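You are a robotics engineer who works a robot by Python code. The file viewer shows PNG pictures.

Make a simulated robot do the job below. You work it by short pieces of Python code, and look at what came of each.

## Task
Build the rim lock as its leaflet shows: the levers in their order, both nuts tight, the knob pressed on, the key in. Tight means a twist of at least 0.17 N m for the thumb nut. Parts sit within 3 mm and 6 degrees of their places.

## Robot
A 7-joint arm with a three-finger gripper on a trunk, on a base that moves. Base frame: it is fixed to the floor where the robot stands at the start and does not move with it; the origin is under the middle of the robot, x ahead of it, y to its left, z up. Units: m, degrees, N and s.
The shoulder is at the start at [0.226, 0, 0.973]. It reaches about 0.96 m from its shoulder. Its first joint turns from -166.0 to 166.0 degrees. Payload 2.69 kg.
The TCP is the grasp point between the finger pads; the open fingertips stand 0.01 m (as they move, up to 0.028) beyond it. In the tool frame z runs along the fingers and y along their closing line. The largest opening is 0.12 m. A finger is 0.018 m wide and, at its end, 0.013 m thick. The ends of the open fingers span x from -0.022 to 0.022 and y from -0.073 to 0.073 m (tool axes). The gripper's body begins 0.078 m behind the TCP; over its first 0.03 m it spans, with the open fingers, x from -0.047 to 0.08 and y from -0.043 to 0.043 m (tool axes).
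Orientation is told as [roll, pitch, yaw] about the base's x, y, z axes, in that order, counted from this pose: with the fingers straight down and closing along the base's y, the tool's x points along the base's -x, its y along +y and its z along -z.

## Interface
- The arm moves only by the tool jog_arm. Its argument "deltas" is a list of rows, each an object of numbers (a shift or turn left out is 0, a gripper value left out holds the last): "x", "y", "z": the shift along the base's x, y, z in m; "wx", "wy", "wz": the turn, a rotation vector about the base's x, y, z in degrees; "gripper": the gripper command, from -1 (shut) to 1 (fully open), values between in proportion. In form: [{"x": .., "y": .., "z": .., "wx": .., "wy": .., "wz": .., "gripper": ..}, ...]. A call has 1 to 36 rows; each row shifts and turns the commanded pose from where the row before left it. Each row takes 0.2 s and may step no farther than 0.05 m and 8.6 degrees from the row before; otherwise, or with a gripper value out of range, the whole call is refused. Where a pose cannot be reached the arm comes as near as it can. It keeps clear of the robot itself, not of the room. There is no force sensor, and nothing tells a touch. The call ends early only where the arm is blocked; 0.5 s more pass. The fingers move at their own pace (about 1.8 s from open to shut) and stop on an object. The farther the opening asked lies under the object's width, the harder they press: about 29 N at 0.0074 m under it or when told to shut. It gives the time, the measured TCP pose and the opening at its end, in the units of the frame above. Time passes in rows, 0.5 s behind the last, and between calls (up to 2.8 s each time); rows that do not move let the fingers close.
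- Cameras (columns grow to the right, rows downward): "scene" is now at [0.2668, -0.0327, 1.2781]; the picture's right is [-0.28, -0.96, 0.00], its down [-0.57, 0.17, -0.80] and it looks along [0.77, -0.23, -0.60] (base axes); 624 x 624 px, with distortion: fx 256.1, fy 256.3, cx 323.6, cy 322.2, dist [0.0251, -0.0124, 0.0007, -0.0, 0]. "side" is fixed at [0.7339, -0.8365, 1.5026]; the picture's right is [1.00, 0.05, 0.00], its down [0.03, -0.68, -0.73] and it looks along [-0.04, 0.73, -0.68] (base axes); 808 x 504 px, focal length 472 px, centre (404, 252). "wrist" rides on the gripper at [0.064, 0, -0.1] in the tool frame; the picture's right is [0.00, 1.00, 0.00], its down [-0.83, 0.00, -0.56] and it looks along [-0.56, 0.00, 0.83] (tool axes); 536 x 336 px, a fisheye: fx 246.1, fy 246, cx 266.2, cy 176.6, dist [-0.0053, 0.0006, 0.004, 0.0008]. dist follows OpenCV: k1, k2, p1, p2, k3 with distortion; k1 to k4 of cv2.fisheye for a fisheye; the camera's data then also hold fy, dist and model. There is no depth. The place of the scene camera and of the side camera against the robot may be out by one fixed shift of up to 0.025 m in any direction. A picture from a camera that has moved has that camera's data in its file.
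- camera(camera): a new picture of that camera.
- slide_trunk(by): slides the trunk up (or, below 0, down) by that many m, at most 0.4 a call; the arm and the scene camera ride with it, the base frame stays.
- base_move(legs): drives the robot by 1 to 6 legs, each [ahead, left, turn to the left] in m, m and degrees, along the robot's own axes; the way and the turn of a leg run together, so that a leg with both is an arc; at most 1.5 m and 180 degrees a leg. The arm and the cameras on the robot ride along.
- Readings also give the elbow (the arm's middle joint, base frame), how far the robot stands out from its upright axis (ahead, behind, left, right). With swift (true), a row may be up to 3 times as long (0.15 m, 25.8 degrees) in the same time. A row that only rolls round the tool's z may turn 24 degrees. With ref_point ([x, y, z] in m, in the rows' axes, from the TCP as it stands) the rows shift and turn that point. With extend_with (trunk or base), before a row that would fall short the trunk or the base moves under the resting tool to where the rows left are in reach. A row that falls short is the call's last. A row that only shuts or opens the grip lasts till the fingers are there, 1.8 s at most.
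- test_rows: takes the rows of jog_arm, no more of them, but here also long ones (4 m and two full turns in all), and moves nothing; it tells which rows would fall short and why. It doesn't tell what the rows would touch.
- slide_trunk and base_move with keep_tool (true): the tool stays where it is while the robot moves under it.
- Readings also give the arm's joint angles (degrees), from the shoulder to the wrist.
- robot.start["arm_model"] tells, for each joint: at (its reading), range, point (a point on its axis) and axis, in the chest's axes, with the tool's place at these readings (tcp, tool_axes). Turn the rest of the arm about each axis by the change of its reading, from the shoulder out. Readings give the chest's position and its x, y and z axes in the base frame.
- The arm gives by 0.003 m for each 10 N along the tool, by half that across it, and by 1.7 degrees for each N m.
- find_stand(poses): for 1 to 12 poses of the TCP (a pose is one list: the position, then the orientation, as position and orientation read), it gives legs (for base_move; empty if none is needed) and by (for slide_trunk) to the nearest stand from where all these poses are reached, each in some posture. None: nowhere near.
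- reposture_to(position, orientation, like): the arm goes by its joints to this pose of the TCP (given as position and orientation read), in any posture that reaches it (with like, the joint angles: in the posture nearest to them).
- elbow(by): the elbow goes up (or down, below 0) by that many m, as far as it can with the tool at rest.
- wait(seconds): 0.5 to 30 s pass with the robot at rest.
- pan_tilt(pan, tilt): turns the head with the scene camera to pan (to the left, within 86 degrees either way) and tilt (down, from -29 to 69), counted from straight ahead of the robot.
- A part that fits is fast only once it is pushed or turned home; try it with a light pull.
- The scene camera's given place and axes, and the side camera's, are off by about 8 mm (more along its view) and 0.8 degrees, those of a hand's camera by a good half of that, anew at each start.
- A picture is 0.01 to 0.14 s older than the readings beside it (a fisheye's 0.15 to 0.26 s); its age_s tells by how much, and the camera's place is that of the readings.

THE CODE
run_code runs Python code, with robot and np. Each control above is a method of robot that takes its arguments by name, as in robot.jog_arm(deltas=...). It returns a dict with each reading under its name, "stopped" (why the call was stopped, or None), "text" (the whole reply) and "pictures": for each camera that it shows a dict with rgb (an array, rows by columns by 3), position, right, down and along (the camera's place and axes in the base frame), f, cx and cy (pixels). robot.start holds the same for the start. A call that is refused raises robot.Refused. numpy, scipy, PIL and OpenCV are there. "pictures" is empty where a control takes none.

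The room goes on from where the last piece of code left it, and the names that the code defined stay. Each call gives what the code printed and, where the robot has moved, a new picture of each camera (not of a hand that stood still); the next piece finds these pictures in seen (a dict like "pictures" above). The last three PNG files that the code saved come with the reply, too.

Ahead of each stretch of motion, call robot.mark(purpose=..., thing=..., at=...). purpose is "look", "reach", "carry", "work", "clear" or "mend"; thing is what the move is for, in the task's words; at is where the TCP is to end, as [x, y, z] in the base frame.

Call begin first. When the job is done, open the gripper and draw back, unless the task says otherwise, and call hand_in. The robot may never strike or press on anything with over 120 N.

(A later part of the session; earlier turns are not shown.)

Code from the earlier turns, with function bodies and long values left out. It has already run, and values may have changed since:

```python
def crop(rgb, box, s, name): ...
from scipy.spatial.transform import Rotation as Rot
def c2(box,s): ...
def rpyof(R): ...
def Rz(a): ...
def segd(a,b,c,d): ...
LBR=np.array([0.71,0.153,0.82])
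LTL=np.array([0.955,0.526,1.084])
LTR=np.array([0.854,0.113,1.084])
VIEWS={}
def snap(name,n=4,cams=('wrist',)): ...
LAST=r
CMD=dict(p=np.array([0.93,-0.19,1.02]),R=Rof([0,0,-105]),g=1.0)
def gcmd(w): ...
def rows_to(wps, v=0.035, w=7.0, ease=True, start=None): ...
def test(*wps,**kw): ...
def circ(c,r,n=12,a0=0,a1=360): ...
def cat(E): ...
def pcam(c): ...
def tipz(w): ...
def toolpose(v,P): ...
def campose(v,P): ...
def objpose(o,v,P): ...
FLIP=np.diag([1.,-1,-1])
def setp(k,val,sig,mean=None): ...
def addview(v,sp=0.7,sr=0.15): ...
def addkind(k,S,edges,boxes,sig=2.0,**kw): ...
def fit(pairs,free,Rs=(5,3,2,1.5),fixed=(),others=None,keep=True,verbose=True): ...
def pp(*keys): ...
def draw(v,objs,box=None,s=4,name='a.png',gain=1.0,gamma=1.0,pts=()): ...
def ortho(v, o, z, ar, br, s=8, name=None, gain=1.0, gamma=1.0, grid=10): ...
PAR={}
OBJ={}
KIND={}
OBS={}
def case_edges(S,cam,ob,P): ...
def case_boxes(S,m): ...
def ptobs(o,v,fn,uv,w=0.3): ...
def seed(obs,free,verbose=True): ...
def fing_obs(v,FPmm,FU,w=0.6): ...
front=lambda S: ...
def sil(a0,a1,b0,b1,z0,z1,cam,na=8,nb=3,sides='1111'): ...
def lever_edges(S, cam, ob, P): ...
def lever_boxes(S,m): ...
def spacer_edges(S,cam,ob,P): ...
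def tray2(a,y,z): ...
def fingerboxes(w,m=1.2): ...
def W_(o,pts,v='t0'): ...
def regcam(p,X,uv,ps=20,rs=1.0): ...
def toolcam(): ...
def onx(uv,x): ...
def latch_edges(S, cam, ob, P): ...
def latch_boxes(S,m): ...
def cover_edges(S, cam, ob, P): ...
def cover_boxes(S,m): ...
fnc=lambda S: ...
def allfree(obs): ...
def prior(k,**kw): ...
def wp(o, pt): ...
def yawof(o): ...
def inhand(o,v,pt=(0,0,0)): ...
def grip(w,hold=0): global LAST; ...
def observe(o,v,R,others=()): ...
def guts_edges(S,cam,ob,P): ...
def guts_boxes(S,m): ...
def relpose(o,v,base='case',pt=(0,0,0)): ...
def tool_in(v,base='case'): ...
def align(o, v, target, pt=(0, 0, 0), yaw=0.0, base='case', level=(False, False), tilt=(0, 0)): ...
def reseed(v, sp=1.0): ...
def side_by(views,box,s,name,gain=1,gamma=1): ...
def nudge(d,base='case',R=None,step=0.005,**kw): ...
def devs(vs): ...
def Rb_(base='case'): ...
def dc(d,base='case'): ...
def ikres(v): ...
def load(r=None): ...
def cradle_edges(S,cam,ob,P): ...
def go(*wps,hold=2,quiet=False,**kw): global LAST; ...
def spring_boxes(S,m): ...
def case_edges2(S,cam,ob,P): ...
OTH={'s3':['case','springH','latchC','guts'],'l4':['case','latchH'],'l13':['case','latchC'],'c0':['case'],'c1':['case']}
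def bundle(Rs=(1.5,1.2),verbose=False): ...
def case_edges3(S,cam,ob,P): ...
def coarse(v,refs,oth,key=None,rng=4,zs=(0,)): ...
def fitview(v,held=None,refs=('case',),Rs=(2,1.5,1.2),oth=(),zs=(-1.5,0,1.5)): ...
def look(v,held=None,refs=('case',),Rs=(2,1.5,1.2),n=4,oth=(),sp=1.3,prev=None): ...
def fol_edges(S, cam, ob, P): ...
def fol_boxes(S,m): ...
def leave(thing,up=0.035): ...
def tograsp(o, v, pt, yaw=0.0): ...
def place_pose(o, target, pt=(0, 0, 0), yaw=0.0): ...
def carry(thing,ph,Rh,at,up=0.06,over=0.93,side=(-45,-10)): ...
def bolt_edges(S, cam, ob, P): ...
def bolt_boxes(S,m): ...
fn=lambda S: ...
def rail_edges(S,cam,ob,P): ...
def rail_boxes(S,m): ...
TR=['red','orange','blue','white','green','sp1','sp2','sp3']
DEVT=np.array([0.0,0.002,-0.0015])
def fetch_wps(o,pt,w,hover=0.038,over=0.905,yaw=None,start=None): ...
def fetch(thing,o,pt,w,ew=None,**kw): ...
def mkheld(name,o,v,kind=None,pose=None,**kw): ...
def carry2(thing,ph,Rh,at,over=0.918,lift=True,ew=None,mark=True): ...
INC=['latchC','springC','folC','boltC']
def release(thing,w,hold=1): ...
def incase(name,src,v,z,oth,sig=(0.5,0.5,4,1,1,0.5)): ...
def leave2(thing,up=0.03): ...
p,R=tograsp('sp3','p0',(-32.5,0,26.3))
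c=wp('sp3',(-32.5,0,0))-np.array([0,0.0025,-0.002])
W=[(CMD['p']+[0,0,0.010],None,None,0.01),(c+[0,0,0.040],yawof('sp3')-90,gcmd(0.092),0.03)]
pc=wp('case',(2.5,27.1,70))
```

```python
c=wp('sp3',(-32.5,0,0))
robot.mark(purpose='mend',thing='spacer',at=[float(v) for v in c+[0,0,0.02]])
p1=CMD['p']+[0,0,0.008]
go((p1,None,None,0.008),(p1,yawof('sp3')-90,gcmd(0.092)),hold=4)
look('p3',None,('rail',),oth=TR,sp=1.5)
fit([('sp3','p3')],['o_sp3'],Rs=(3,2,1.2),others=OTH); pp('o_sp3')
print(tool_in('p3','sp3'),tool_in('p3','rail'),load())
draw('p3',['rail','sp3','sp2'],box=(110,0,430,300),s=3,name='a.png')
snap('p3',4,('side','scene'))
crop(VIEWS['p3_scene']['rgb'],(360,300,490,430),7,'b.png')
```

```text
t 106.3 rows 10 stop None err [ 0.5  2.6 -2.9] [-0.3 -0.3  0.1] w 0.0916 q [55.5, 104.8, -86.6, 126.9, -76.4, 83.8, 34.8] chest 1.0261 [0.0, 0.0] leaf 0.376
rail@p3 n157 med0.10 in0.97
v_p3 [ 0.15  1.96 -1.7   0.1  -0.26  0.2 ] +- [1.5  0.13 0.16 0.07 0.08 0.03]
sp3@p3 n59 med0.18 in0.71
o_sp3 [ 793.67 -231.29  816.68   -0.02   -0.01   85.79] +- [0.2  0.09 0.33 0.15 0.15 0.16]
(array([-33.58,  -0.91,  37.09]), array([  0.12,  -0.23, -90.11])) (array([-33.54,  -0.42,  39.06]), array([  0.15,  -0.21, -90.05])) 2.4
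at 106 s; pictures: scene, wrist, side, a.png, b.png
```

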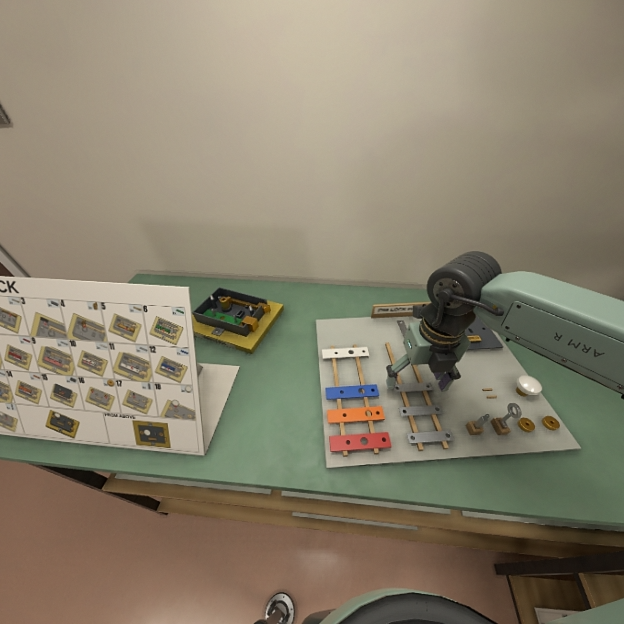

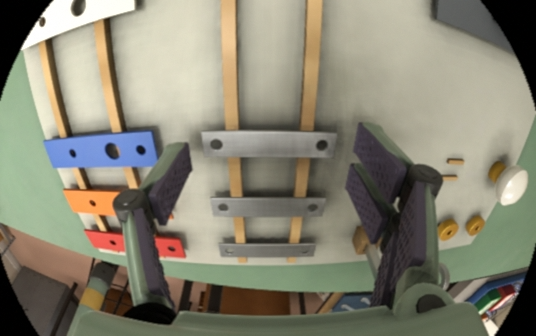

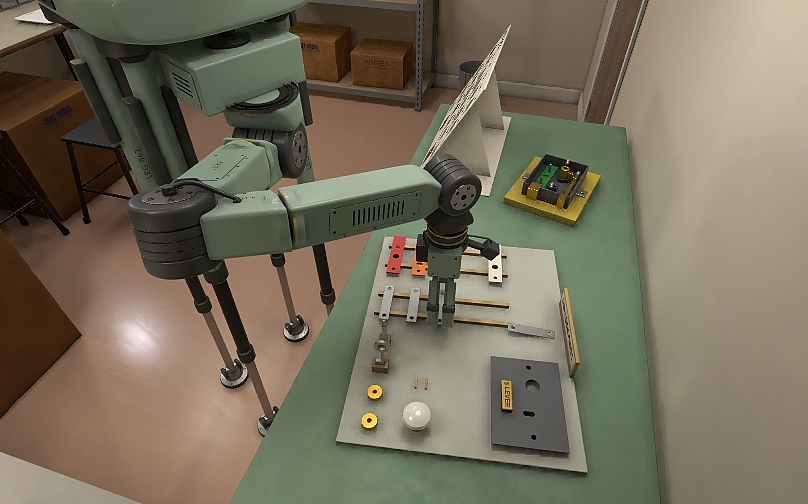

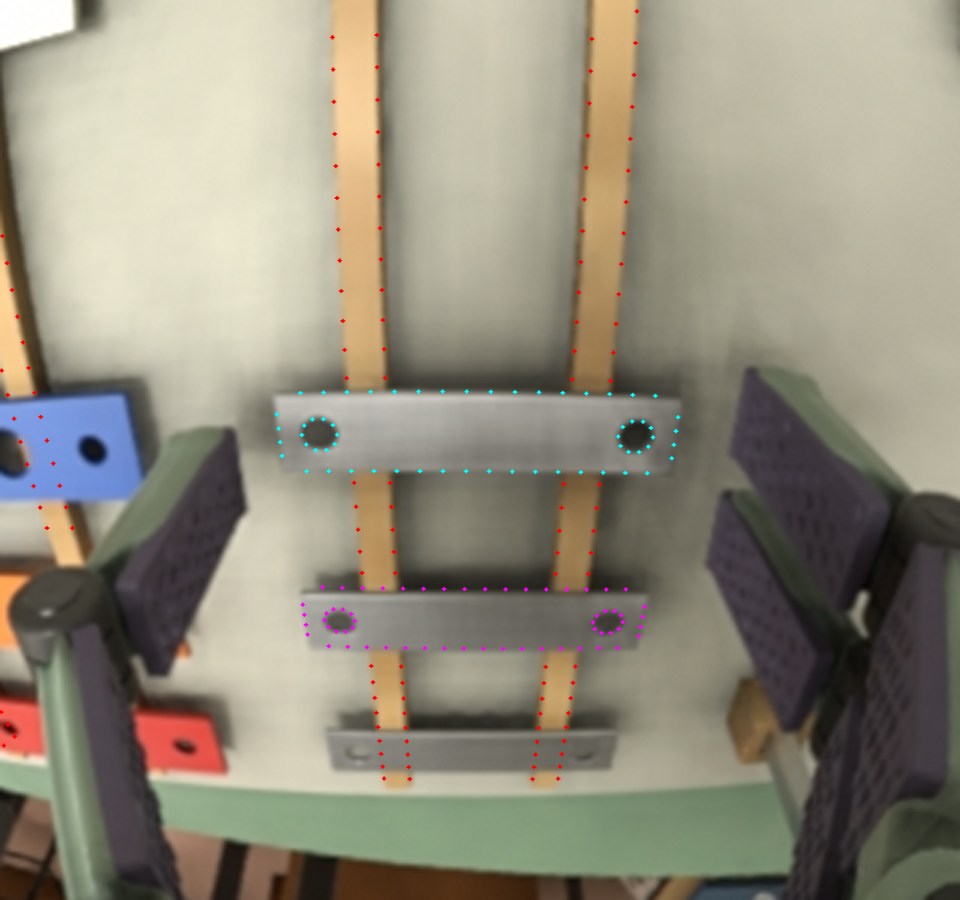

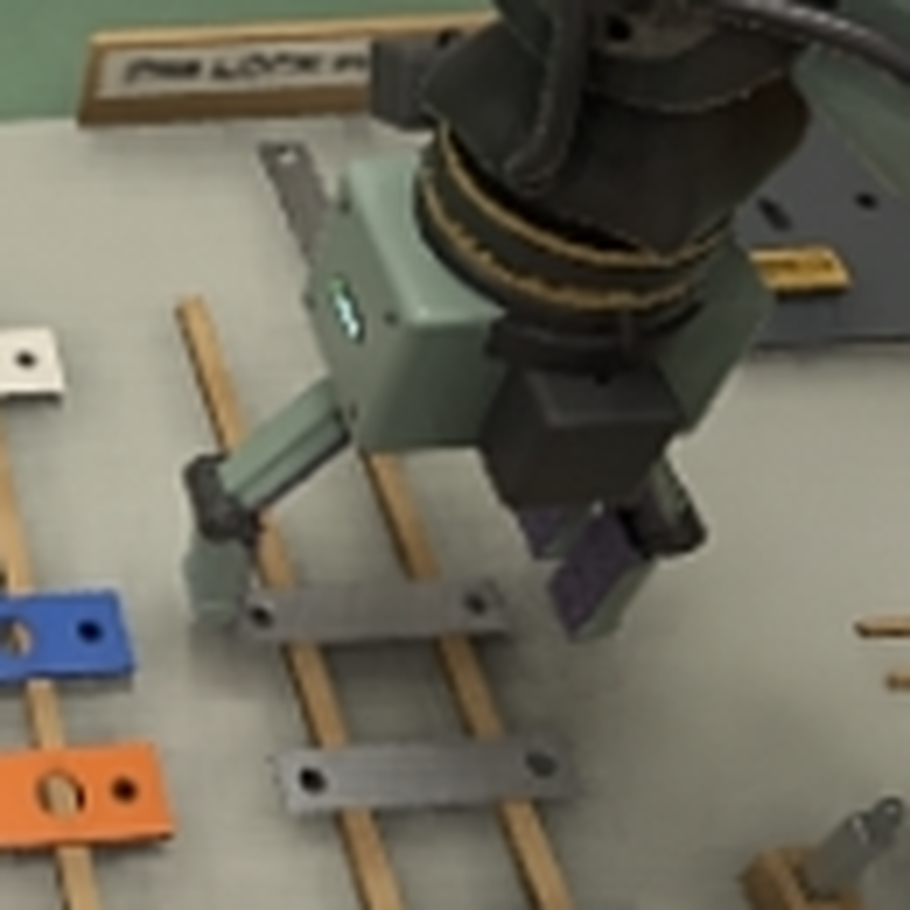

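```python
def toolpts(v,P):
    tp,tR=toolpose(v,PAR); cp,cR=campose(v,PAR); return pcam((np.array(P,float)@tR.T+tp-cp)@cR)
for z in (18,20.4,23): print(z,toolpts('p3',[(9,-45.8,z),(-9,-45.8,z),(22,45.8,z),(4,45.8,z),(-4,45.8,z),(-22,45.8,z)]).round(1).tolist())
g=c2((110,0),3); print([np.round(g(*q),1).tolist() for q in ((234,429),(247,508),(750,368),(729,452),(724,492),(706,562))])
```

```text
18 [[186.3, 144.0], [191.0, 172.2], [359.8, 123.5], [354.0, 153.4], [351.3, 165.6], [345.5, 190.8]]
20.4 [[187.5, 142.0], [192.0, 169.9], [358.3, 121.8], [352.7, 151.3], [350.1, 163.5], [344.5, 188.4]]
23 [[188.7, 139.9], [193.1, 167.5], [356.7, 120.0], [351.3, 149.2], [348.9, 161.2], [343.4, 185.9]]
[[187.7, 142.7], [192.0, 169.0], [359.7, 122.3], [352.7, 150.3], [351.0, 163.7], [345.0, 187.0]]
at 106 s; pictures: none, as the robot has not moved
```

```python
def tograsp2(o,v,pt,yaw=0.0):
    t,R=objpose(o,v,PAR); tp,tR=toolpose(v,PAR); pc,Rc=VIEWS[v]['cmd']
    e=Rot.from_matrix(FLIP@tR.T@R).as_euler('xyz',degrees=True)[2]; e=(e+yaw+180)%360-180
    return pc+(t+R@np.array(pt,float)-tp)/1000, Rz(e)@Rc
p,R=tograsp2('sp3','p3',(-32.5,0,20.0),yaw=-90); print((p-CMD['p'])*1000,rpyof(R))
robot.mark(purpose='reach',thing='spacer',at=[float(v) for v in p])
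go((p,R,None,0.009),hold=1)
grip(0.077,hold=1)
snap('p4'); addview('p4',0.8,0.2); fitview('p4',None,('rail',),oth=TR)
mkheld('spH','sp3','p4'); print(inhand('spH','p4',(-32.5,0,0)),tool_in('p4','rail'),load())
draw('p4',['spH'],box=(150,90,400,220),s=4,name='a.png')
```

```text
[ -0.8197   1.1422 -17.09  ] [  0.       0.     175.5854]
t 107.2 rows 3 stop None err [-0.3  3.4 -2.5] [-0.3 -0.3  0.1] w 0.0916 q [55.3, 103.8, -88.9, 127.7, -78.6, 82.4, 35.5] chest 1.0261 [0.0, 0.0] leaf 0.376
t 108.4 grip 0.0826 None err [-0.2  3.3 -2.3]
rail@p4 n151 med0.11 in0.98
v_p4 [ 0.19  2.56 -1.95  0.11 -0.29  0.19] +- [0.8  0.08 0.13 0.06 0.07 0.03]
spH@p4 n53 med0.19 in0.77
o_spH [ -0.16  32.6  -19.97  -1.31   0.03  90.39] +- [0.26 0.14 0.47 0.66 0.66 0.4 ]
(array([  0.06,   0.1 , -19.95]), array([-1.31,  0.03, 90.39])) (array([-31.85,   0.5 ,  21.72]), array([  0.16,  -0.24, -89.95])) 2.4
at 108 s; pictures: scene, wrist, side, a.png
```

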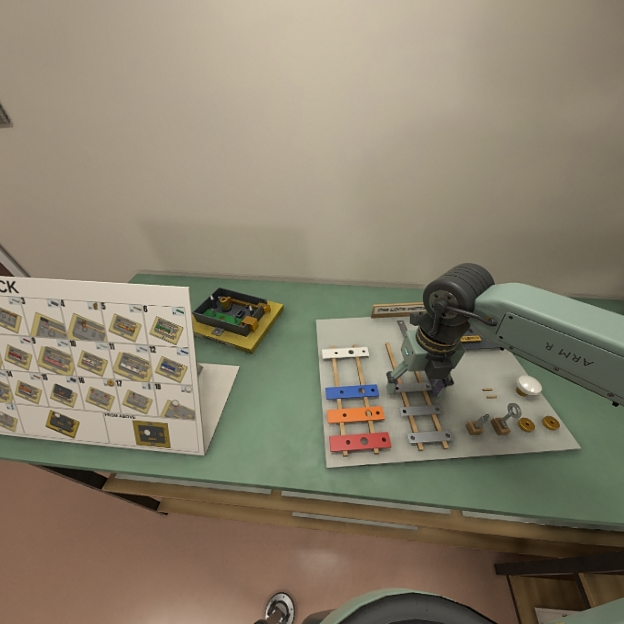

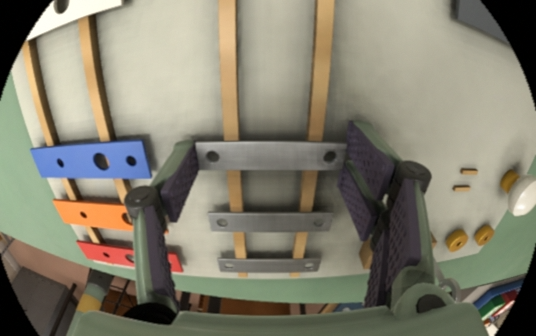

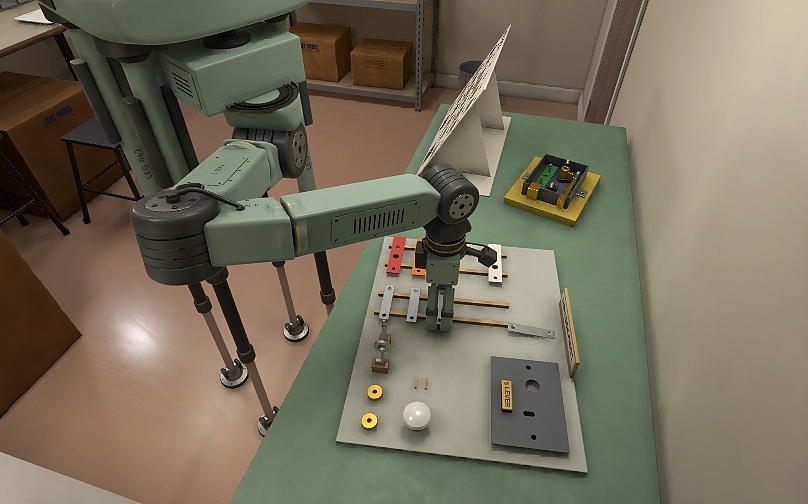

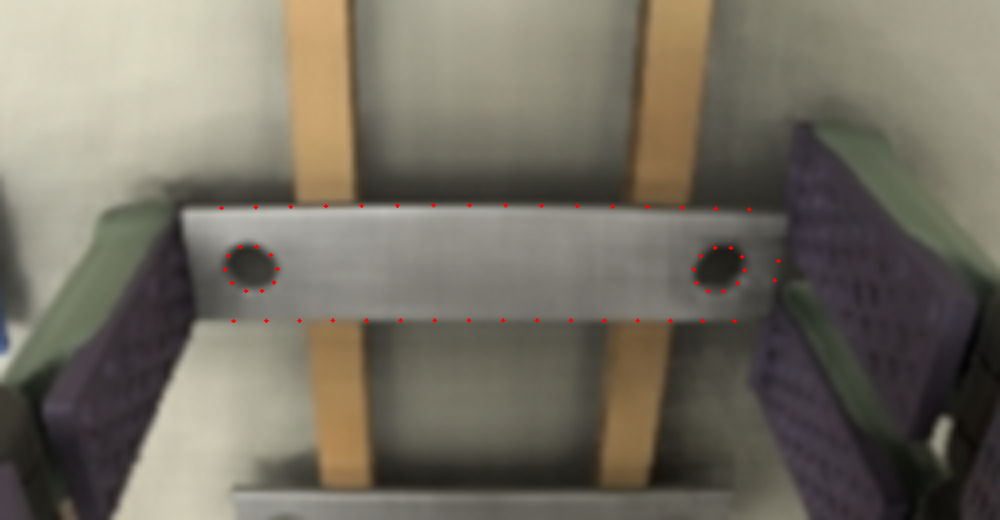

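```python
def spacer_edges(S,cam,ob,P):
    D=P['s_lever'][0]; return sil(-D-S['e'],S['e'],-S['w'],S['w'],0,0,cam,10,4)+[circ((0,0,0),S['r'],18),circ((-D,0,0),S['r'],18)]
KIND['spacer']['edges']=spacer_edges
for k in list(OBS):
    if OBJ[k[0]]['kind']=='spacer': del OBS[k]
prior('spacer',e=(8.9,0.3),w=(8.8,0.3),r=(3.8,0.3),t=(1.7,0))
fit([('spH','p4')],['o_spH','s_spacer'],Rs=(1.5,1.2),others={'p4':[]},keep=False); pp('o_spH','s_spacer')
TR.remove('sp3')
at,Rh=place_pose('spH',(35.06,27.05,14)); ph,Rh=place_pose('spH',(35.06,27.05,41)); print(ph,rpyof(Rh))
carry2('spacer',ph,Rh,at,over=0.915)
look('p5','spH',('case','guts'),oth=INC)
print(relpose('spH','p5'),relpose('spH','p5',pt=(-65,0,0))[0],tool_in('p5'),load())
draw('p5',['case','guts','spH'],box=(110,0,430,260),s=3,name='a.png')
```

```text
spH@p4 n57 med0.15 in0.88
o_spH [  0.37  32.57 -19.9   -0.03  -0.09  90.13] +- [0.25 0.12 0.44 0.92 0.65 0.37]
s_spacer {'e': 8.87, 'w': 8.79, 't': 1.7, 'r': 3.62}
[1.0442 0.1401 0.8845] [  0.       0.     150.7589]
t 111.9 rows 17 stop None err [-0.1  3.8 -3.4] [-0.  -0.1  0.1] w 0.0826 q [-23.9, 104.8, -95.4, 73.0, -74.5, 89.3, 84.5] chest 1.0224 [0.0, 0.0] leaf 0.129
case@p5 n137 med0.12 in1.00 | guts@p5 n131 med0.24 in0.82
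spH@p5 n58 med0.10 in0.98
o_spH [  0.14  32.54 -19.91   0.95   0.16  90.43] +- [0.24 0.11 0.41 0.58 0.58 0.33]
v_p5 [ 0.6   1.24 -3.01  0.22 -0.29 -0.07] +- [0.06 0.07 0.05 0.05 0.07 0.03]
(array([35.33, 26.72, 38.57]), array([ 0.78, -0.12,  0.24])) [-29.67  26.46  38.44] (array([ 2.69, 27.04, 58.32]), array([  0.28,  -0.17, -90.2 ])) 2.4
at 112 s; pictures: scene, wrist, side, a.png
```

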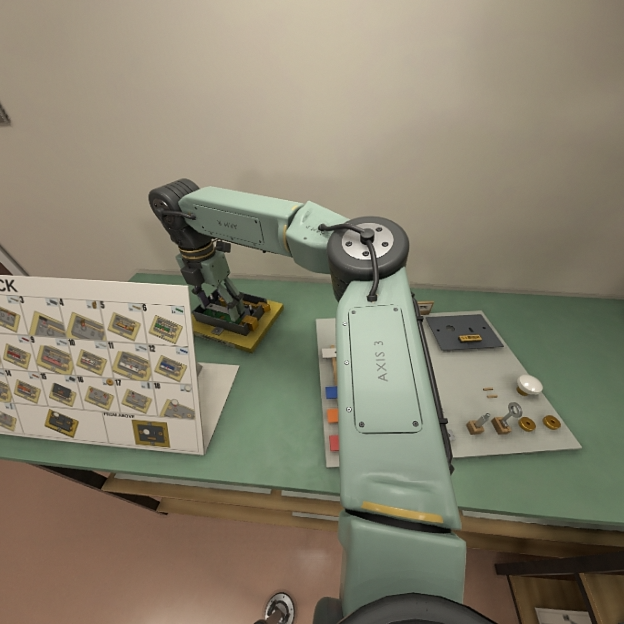

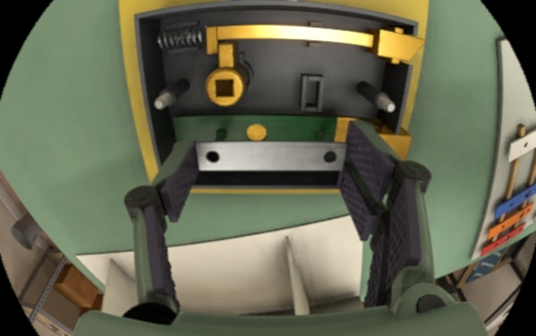

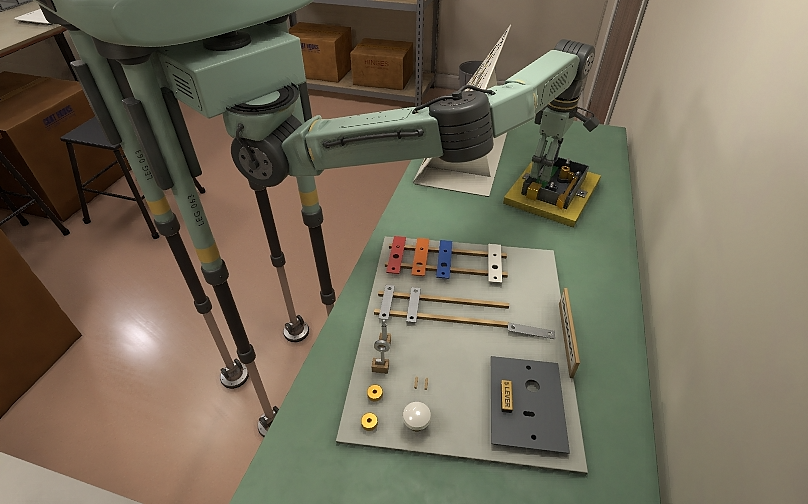

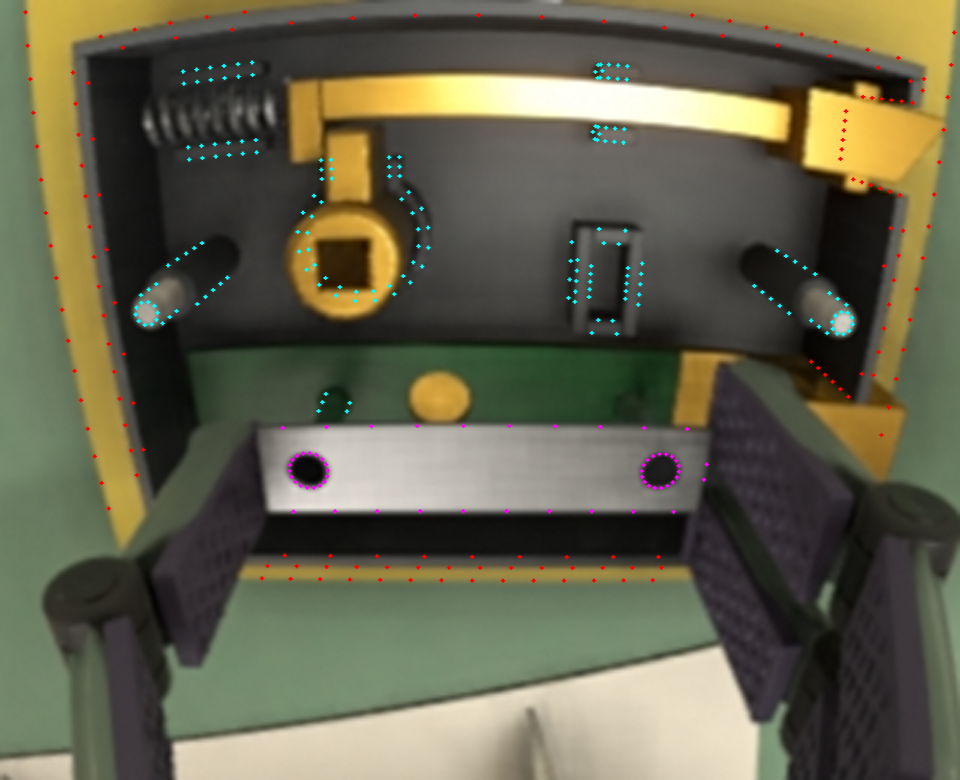

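```python
p,R=align('spH','p5',(35.06,27.05,29.0),yaw=0.0); print((p-CMD['p'])*1000)
go((p,R,None,0.005))
look('p6','spH',('case','guts'),oth=INC,sp=0.8)
print(relpose('spH','p6'),relpose('spH','p6',pt=(-65,0,0))[0],tool_in('p6'),load())
draw('p6',['spH'],box=(150,100,400,220),s=4,name='a.png',gamma=0.7)
```

```text
[-0.5314 -0.0032 -9.575 ]
t 112.8 rows 4 stop None err [-0.5  2.  -1.7] [-0.1 -0.2 -0.2] w 0.0826 q [-23.7, 104.2, -95.9, 73.5, -74.9, 88.6, 85.2] chest 1.0224 [0.0, 0.0001] leaf 0.129
case@p6 n135 med0.15 in0.96 | guts@p6 n132 med0.24 in0.82
spH@p6 n58 med0.12 in1.00
o_spH [  0.15  32.6  -19.86   0.81  -0.05  90.31] +- [0.24 0.11 0.41 0.59 0.58 0.33]
v_p6 [ 0.85  0.28 -2.24  0.25 -0.32 -0.35] +- [0.05 0.06 0.06 0.05 0.07 0.03]
(array([34.41, 26.19, 29.84]), array([ 0.63, -0.38, -0.4 ])) [-30.59  26.65  29.42] (array([ 1.7 , 26.81, 49.52]), array([  0.33,  -0.18, -90.71])) 2.4
at 113 s; pictures: scene, wrist, side, a.png
```

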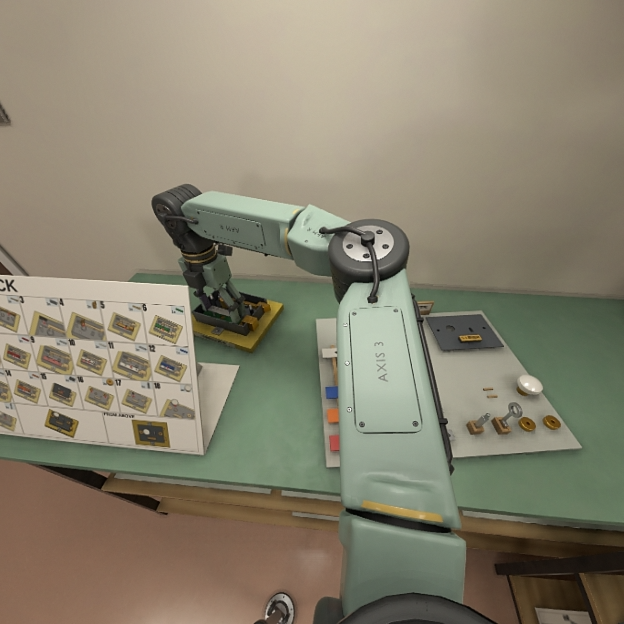

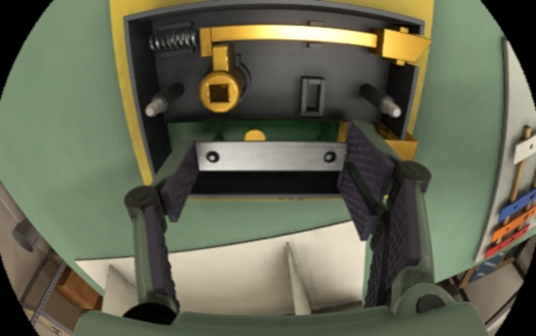

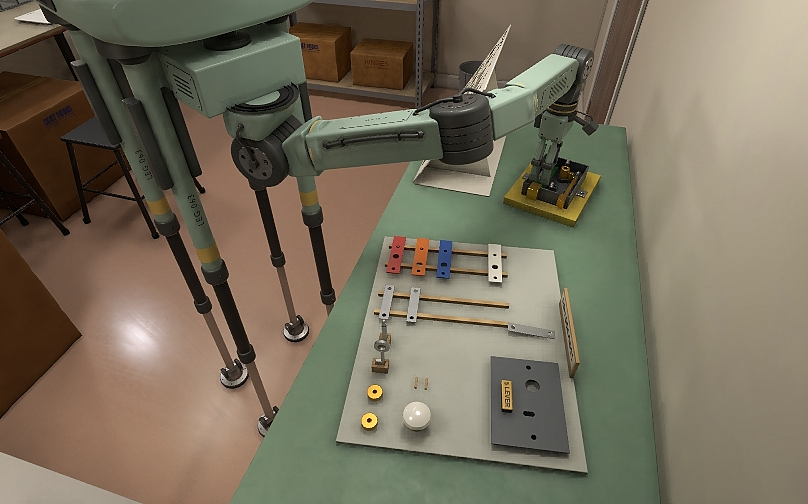

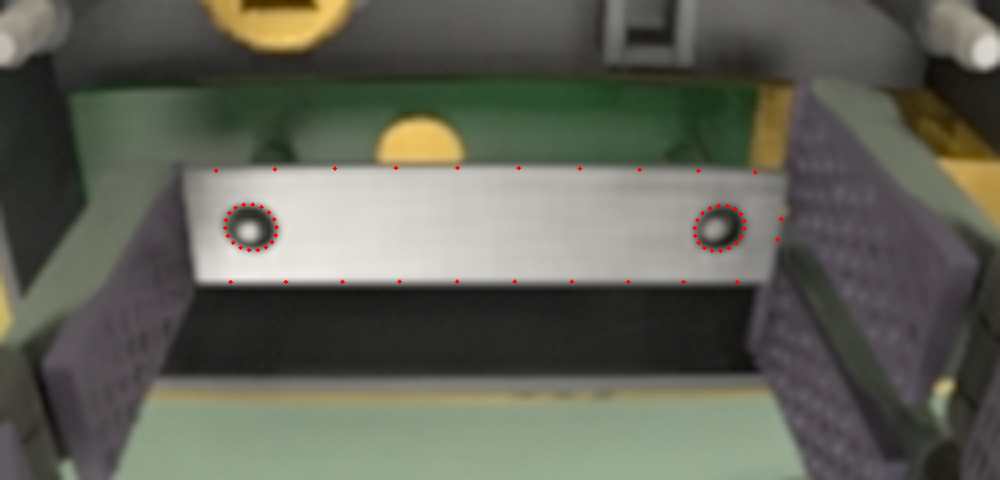

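```python
p,R=align('spH','p6',(35.06,27.0,15.0),yaw=-0.1); print((p-CMD['p'])*1000)
d=p-CMD['p']
go((CMD['p']+[d[0],d[1],-0.002],R,None,0.005),(p,None,None,0.005))
look('p7','spH',('case','guts'),oth=INC,sp=0.8)
print(relpose('spH','p7'),relpose('spH','p7',pt=(-65,0,0))[0],tool_in('p7'),load())
draw('p7',['spH'],box=(150,100,400,220),s=4,name='a.png',gamma=0.7)
```

```text
[ -0.238    0.8882 -14.8427]
t 114.1 rows 6 stop None err [ 1.3  2.5 -3.4] [-0.1 -0.3  0.1] w 0.0826 q [-23.6, 103.1, -96.7, 74.0, -75.7, 87.4, 84.9] chest 1.0224 [0.0, 0.0] leaf 0.128
case@p7 n110 med0.13 in0.98 | guts@p7 n144 med0.21 in0.83
spH@p7 n50 med0.12 in0.84
o_spH [  0.3   32.54 -19.79   1.66  -0.04  90.26] +- [0.25 0.12 0.44 0.63 0.6  0.34]
v_p7 [ 1.29 -0.43 -2.87  0.21 -0.49 -0.17] +- [0.04 0.04 0.06 0.05 0.07 0.03]
(array([34.61, 26.15, 14.47]), array([ 1.31, -0.4 ,  0.02])) [-30.39  26.13  14.01] (array([ 1.95, 26.71, 34.05]), array([  0.37,  -0.34, -90.24])) 2.4
at 114 s; pictures: scene, wrist, side, a.png
```

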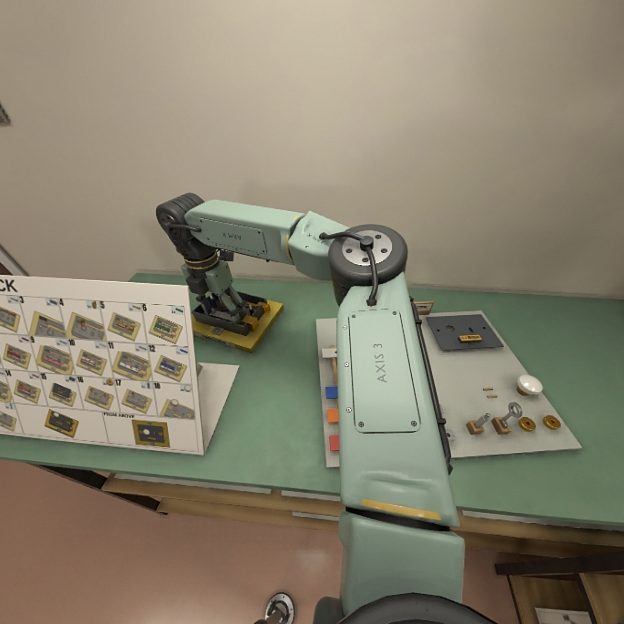

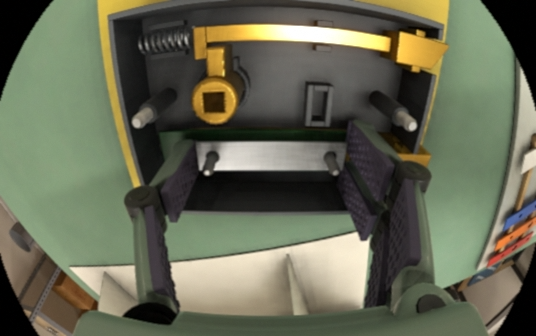

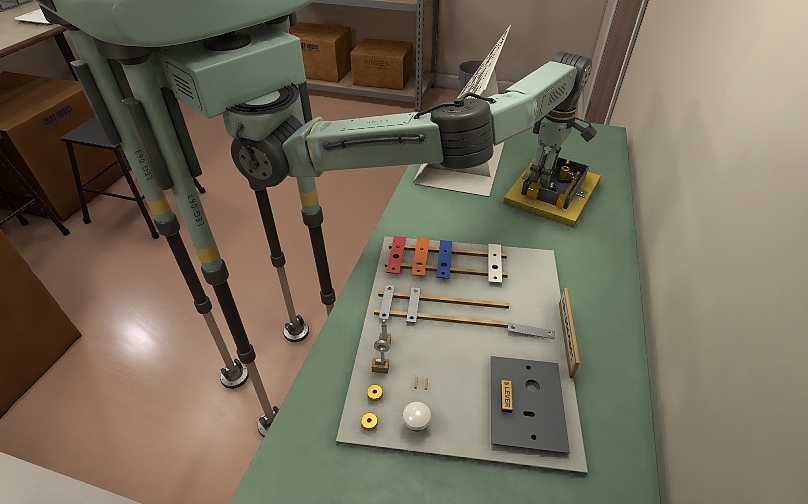

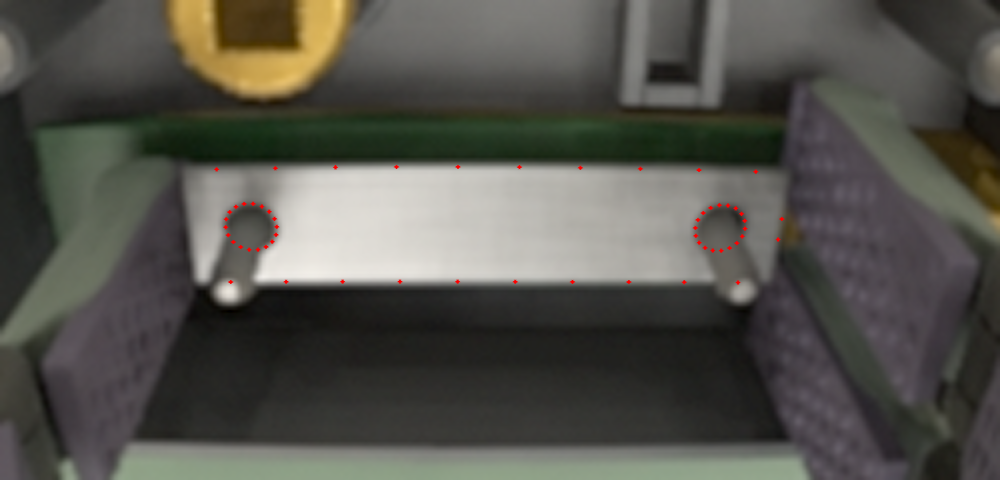

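```python
release('spacer',0.086)
incase('sp3C','spH','p8',9.5,INC,sig=(0.5,0.5,4,0.3,0.5,0.5))
draw('p8',['sp3C','greenC','boltC'],box=(150,100,400,220),s=4,name='a.png',gamma=0.7)
c=wp('red',(-33,0,0)); print(c)
def reachinfo(p,yaw,dz):
    return None
W=[(CMD['p']+[0,0,0.045],None,None,0.02),(c+[0,0,0.138],yawof('red'),gcmd(0.034),0.047)]
test(*W)
```

```text
t 114.7 grip 0.0861 None err [ 1.4  2.4 -3.6]
case@p8 n110 med0.14 in0.96 | guts@p8 n145 med0.23 in0.81
v_p8 [ 1.34 -0.52 -2.98  0.2  -0.47 -0.15] +- [0.04 0.04 0.06 0.05 0.07 0.03]
sp3C@p8 n55 med0.16 in0.98
o_sp3C [34.83 27.26  9.26  0.14 -0.12  0.09] +- [0.08 0.16 0.3  0.28 0.38 0.21]
[34.83 27.26  9.26] [-30.17  27.15   9.13] (array([ 1.89, 26.63, 33.94]), array([  0.35,  -0.33, -90.22])) 2.4
[ 0.701  -0.1389  0.8175]
every row is in reach
at 115 s; pictures: scene, wrist, side, a.png
```

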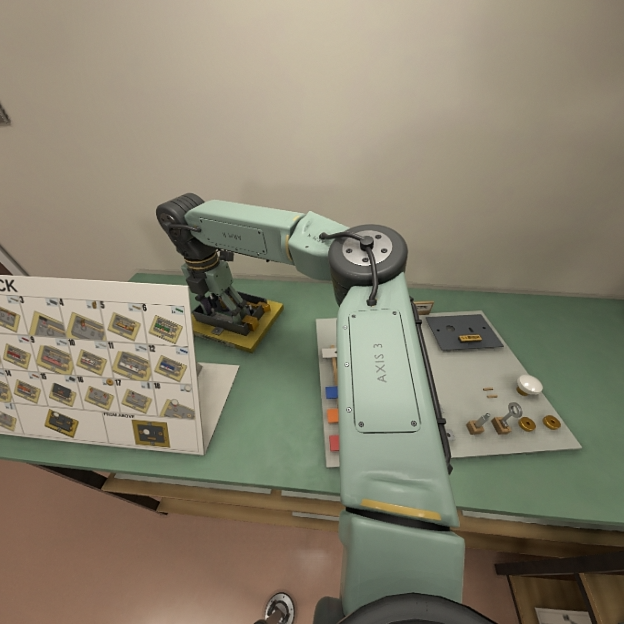

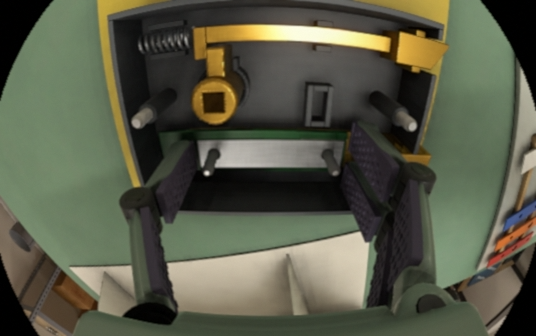

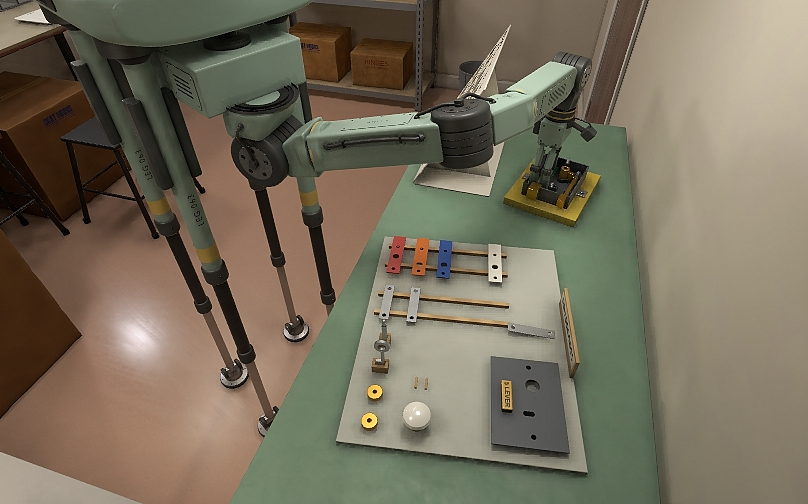

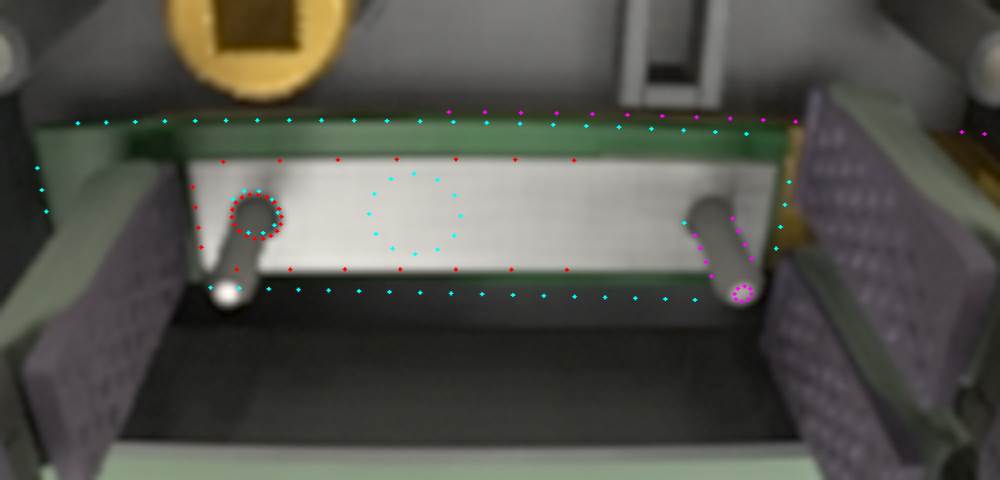

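```python
INC.append('sp3C'); setp('o_greenC',(35.2,27.0,7.6,0,0,-0.1),(0.3,0.3,0.5,0.2,0.2,0.3))
print(LTR,LBR,LTL); print({k:v for k,v in LAST.items() if k not in('pictures','text')})
def handclear(W):
    rows,end=rows_to(list(W)); p=CMD['p'].copy(); R=CMD['R'].copy(); out=[]
    for r in rows:
        p=p+[r['x'],r['y'],r['z']]; R=Rot.from_rotvec(np.radians([r['wx'],r['wy'],r['wz']])).as_matrix()@R
        cam=p+R@np.array([0.085,0,-0.115]); top=p+R@np.array([0,0,-0.26])
        out.append((round(min(segd(cam,cam+[0,0,0.001],a,b) for a,b in((LTR,LBR),(LTR,LTL))),3),round(min(segd(p,top,a,b) for a,b in((LTR,LBR),(LTR,LTL))),3)))
    return np.min(out,0),len(rows)
y0=rpyof(CMD['R'])[2]; c=wp('red',(-33,0,0))-DEVT
W=[((1.03,0.09,0.925),y0+8,gcmd(0.034),0.047),((0.94,-0.06,0.935),y0+55,None,0.047),((0.78,-0.135,0.938),y0+103,None,0.047),(c+[0,0,0.118],yawof('red'),None,0.047)]
sv=dict(CMD); CMD['p']=CMD['p']+[0,0,0.045]; print(handclear(W)); CMD.update(sv)
test((CMD['p']+[0,0,0.045],None,None,0.02),*W)
```

```text
[0.854 0.113 1.084] [0.71  0.153 0.82 ] [0.955 0.526 1.084]
{'stopped': None, 'clock': 114.7, 'position': [1.0448, 0.1433, 0.8565], 'orientation': [0.0, 0.3, 150.9], 'gripper_width': 0.0861, 'joint angles': [-23.6, 103.1, -96.7, 74.0, -75.7, 87.4, 84.9], 'elbow': [0.8132, -0.1357, 1.1005], "joints allow a turn about the tool's z of": [90.0, -250.0], 'trunk travel left (down, up)': [-0.6, 0.013], 'robot x, y, heading': [0.2953, 0.0838, -40.5], 'stands out': [0.615, 0.306, 0.599, 0.306], 'chest position': [0.3917, -0.0013, 1.0224], 'chest axes': [[0.7588, -0.6513, 0.0], [0.6513, 0.7588, 0.0], [0.0, 0.0, 1.0]], 'head pan, tilt': [32.1, 45.1]}
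(array([0.157, 0.163]), 19)
every row is in reach
at 115 s; pictures: scene, wrist, side
```

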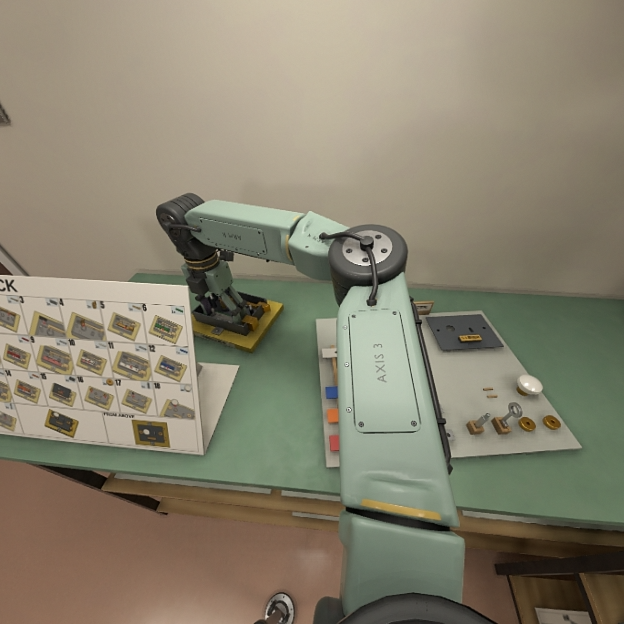

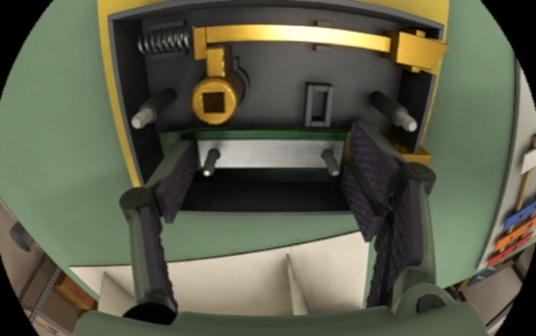

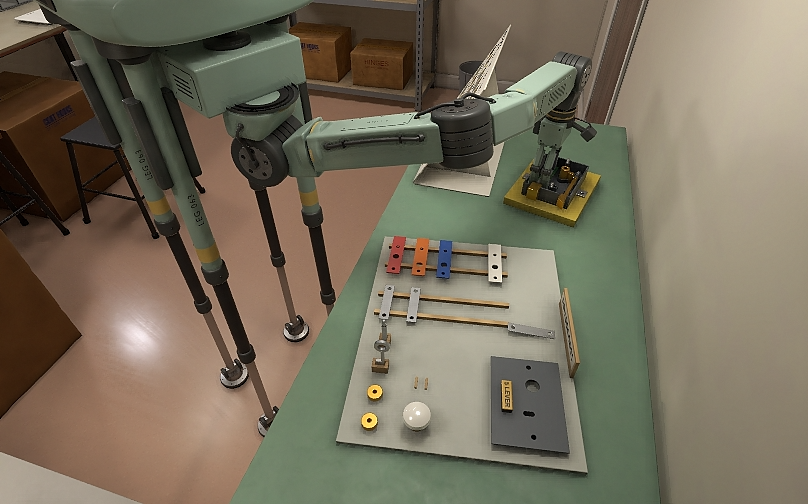

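```python
def leave3(thing,up):
    robot.mark(purpose='clear',thing=thing,at=[float(v) for v in CMD['p']+[0,0,up]])
    go((CMD['p']+[0,0,0.008],None,None,0.008),(CMD['p']+[0,0,up],None,None,0.02),ease=False,hold=0,quiet=True)
leave3('spacer',0.045)
robot.mark(purpose='reach',thing='red lever',at=[float(v) for v in c+[0,0,0.028]])
r=go(*W,hold=0); print(r['elbow'])
def trunk(by,**kw):
    global LAST
    z0=LAST['chest position'][2]; r=robot.slide_trunk(by=by,**kw); LAST=r
    if not kw.get('keep_tool'): CMD['p']=CMD['p']+[0,0,by]
    print('t',r['clock'],r['stopped'],'chest',r['chest position'],'err',((np.array(r['position'])-CMD['p'])*1000).round(1),'q',r['joint angles'],'elbow',r['elbow']); return r
if not r['stopped']:
    trunk(-0.078)
    look('r0',None,('rail','orange'),oth=TR,sp=2)
    fit([('red','r0')],['o_red'],Rs=(3,2,1.2),others=OTH); pp('o_red')
    print(tool_in('r0','red'),tool_in('r0','rail'),load())
    draw('r0',['rail','red','orange'],box=(110,0,430,300),s=3,name='a.png')
```

```text
t 120.1 rows 19 stop None err [-0.5  1.  -2.6] [-0.2 -0.1 -0.1] w 0.0341 q [52.4, 101.0, -60.7, 144.8, -59.7, 97.0, -28.9] chest 1.0229 [0.0001, 0.0] leaf 0.306
[0.4791, -0.4164, 1.1109]
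t 121.5 None chest [0.3915, -0.0016, 0.944] err [-0.6  2.6 -1.3] q [52.6, 101.4, -60.6, 144.6, -59.3, 96.9, -29.0] elbow [0.4797, -0.4183, 1.031]
rail@r0 n139 med0.11 in0.99 | orange@r0 n37 med0.19 in0.70
v_r0 [-0.74  2.43 -0.21  0.11  0.19 -0.21] +- [0.14 0.09 0.27 0.1  0.06 0.04]
red@r0 n86 med0.16 in0.85
o_red [ 702.97 -106.42  817.41    0.     -0.02   85.58] +- [0.05 0.11 0.22 0.15 0.13 0.08]
(array([-32.18,   0.24,  41.36]), array([ 0.2 , -0.08, -0.36])) (array([ 85.6 , 100.59,  44.19]), array([ 0.25, -0.13, -0.5 ])) 2.4
at 122 s; pictures: scene, wrist, side, a.png
```

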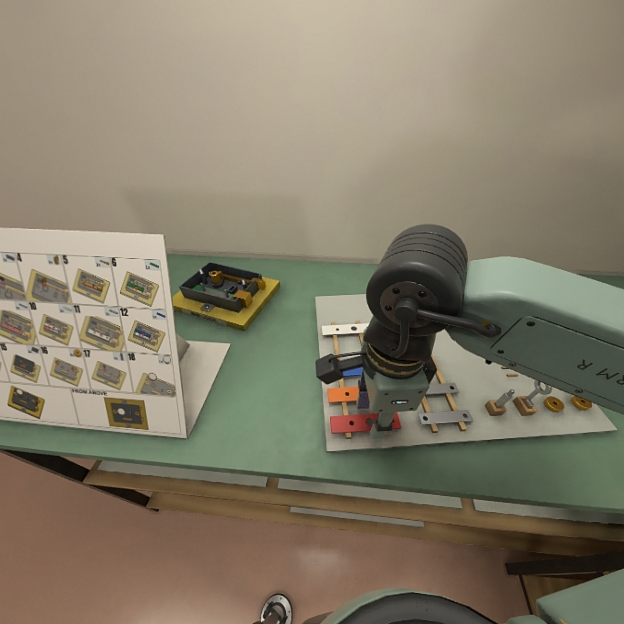

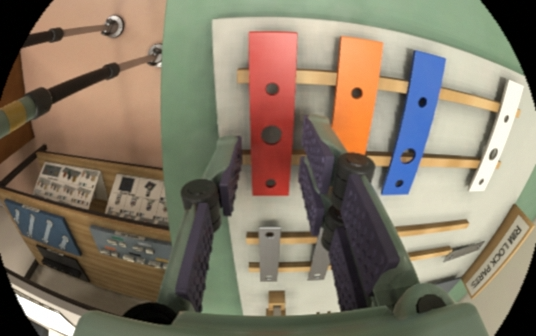

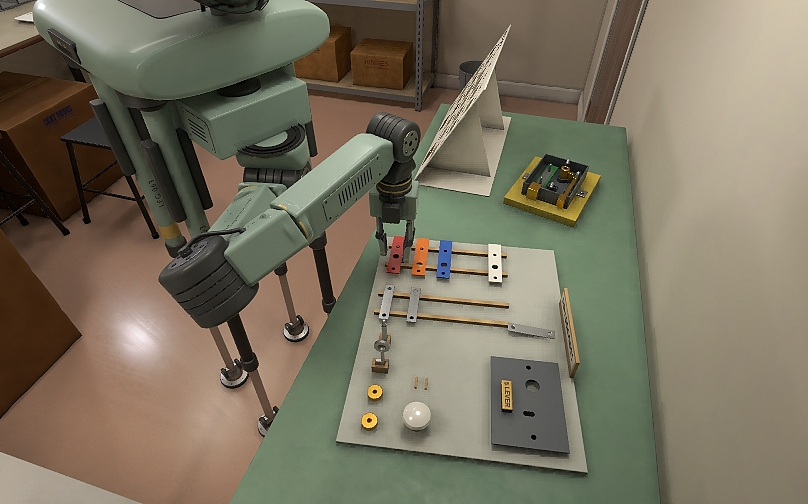

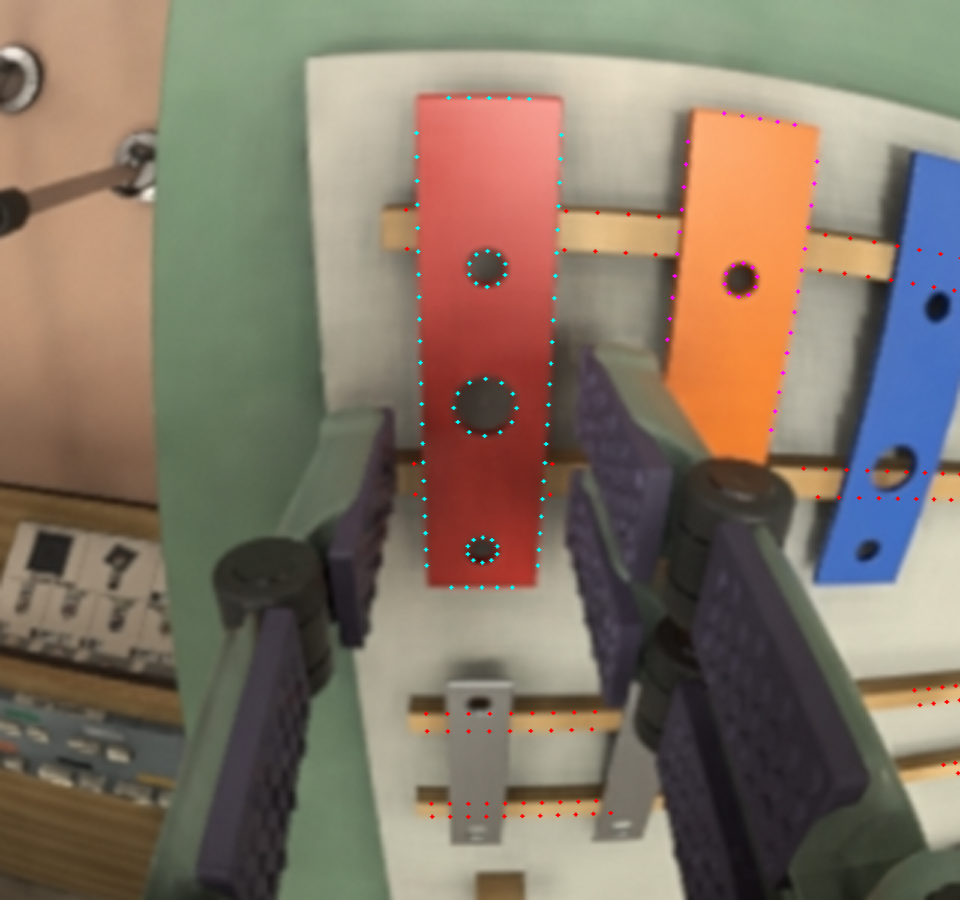

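```python
p,R=tograsp2('red','r0',(-33,0,26.7)); print((p-CMD['p'])*1000)
t=test((p,R,None,0.007))
if 'every row' in t['text']:
    go((p,R,None,0.007))
    look('r1',None,('rail','red'),oth=TR,sp=1.0)
    print(tool_in('r1','red'),tool_in('r1','rail'),load())
```

```text
[  0.1761  -0.8296 -14.6585]
every row is in reach
t 122.8 rows 5 stop None err [0.1 3.3 1.5] [-0.4 -0.3  0. ] w 0.0341 q [52.5, 100.6, -62.6, 145.7, -61.6, 96.0, -29.2] chest 0.9441 [-0.0004, 0.0002] leaf 0.291
rail@r1 n140 med0.10 in0.97 | red@r1 n86 med0.16 in0.85
v_r1 [-0.12  3.04  1.42 -0.13 -0.06  0.  ] +- [0.05 0.06 0.16 0.07 0.05 0.03]
(array([-32.35,  -0.57,  28.33]), array([-0.07,  0.14,  0.22])) (array([85.45, 99.79, 31.16]), array([-0.03,  0.09,  0.08])) 11.8
at 123 s; pictures: scene, wrist, side
```

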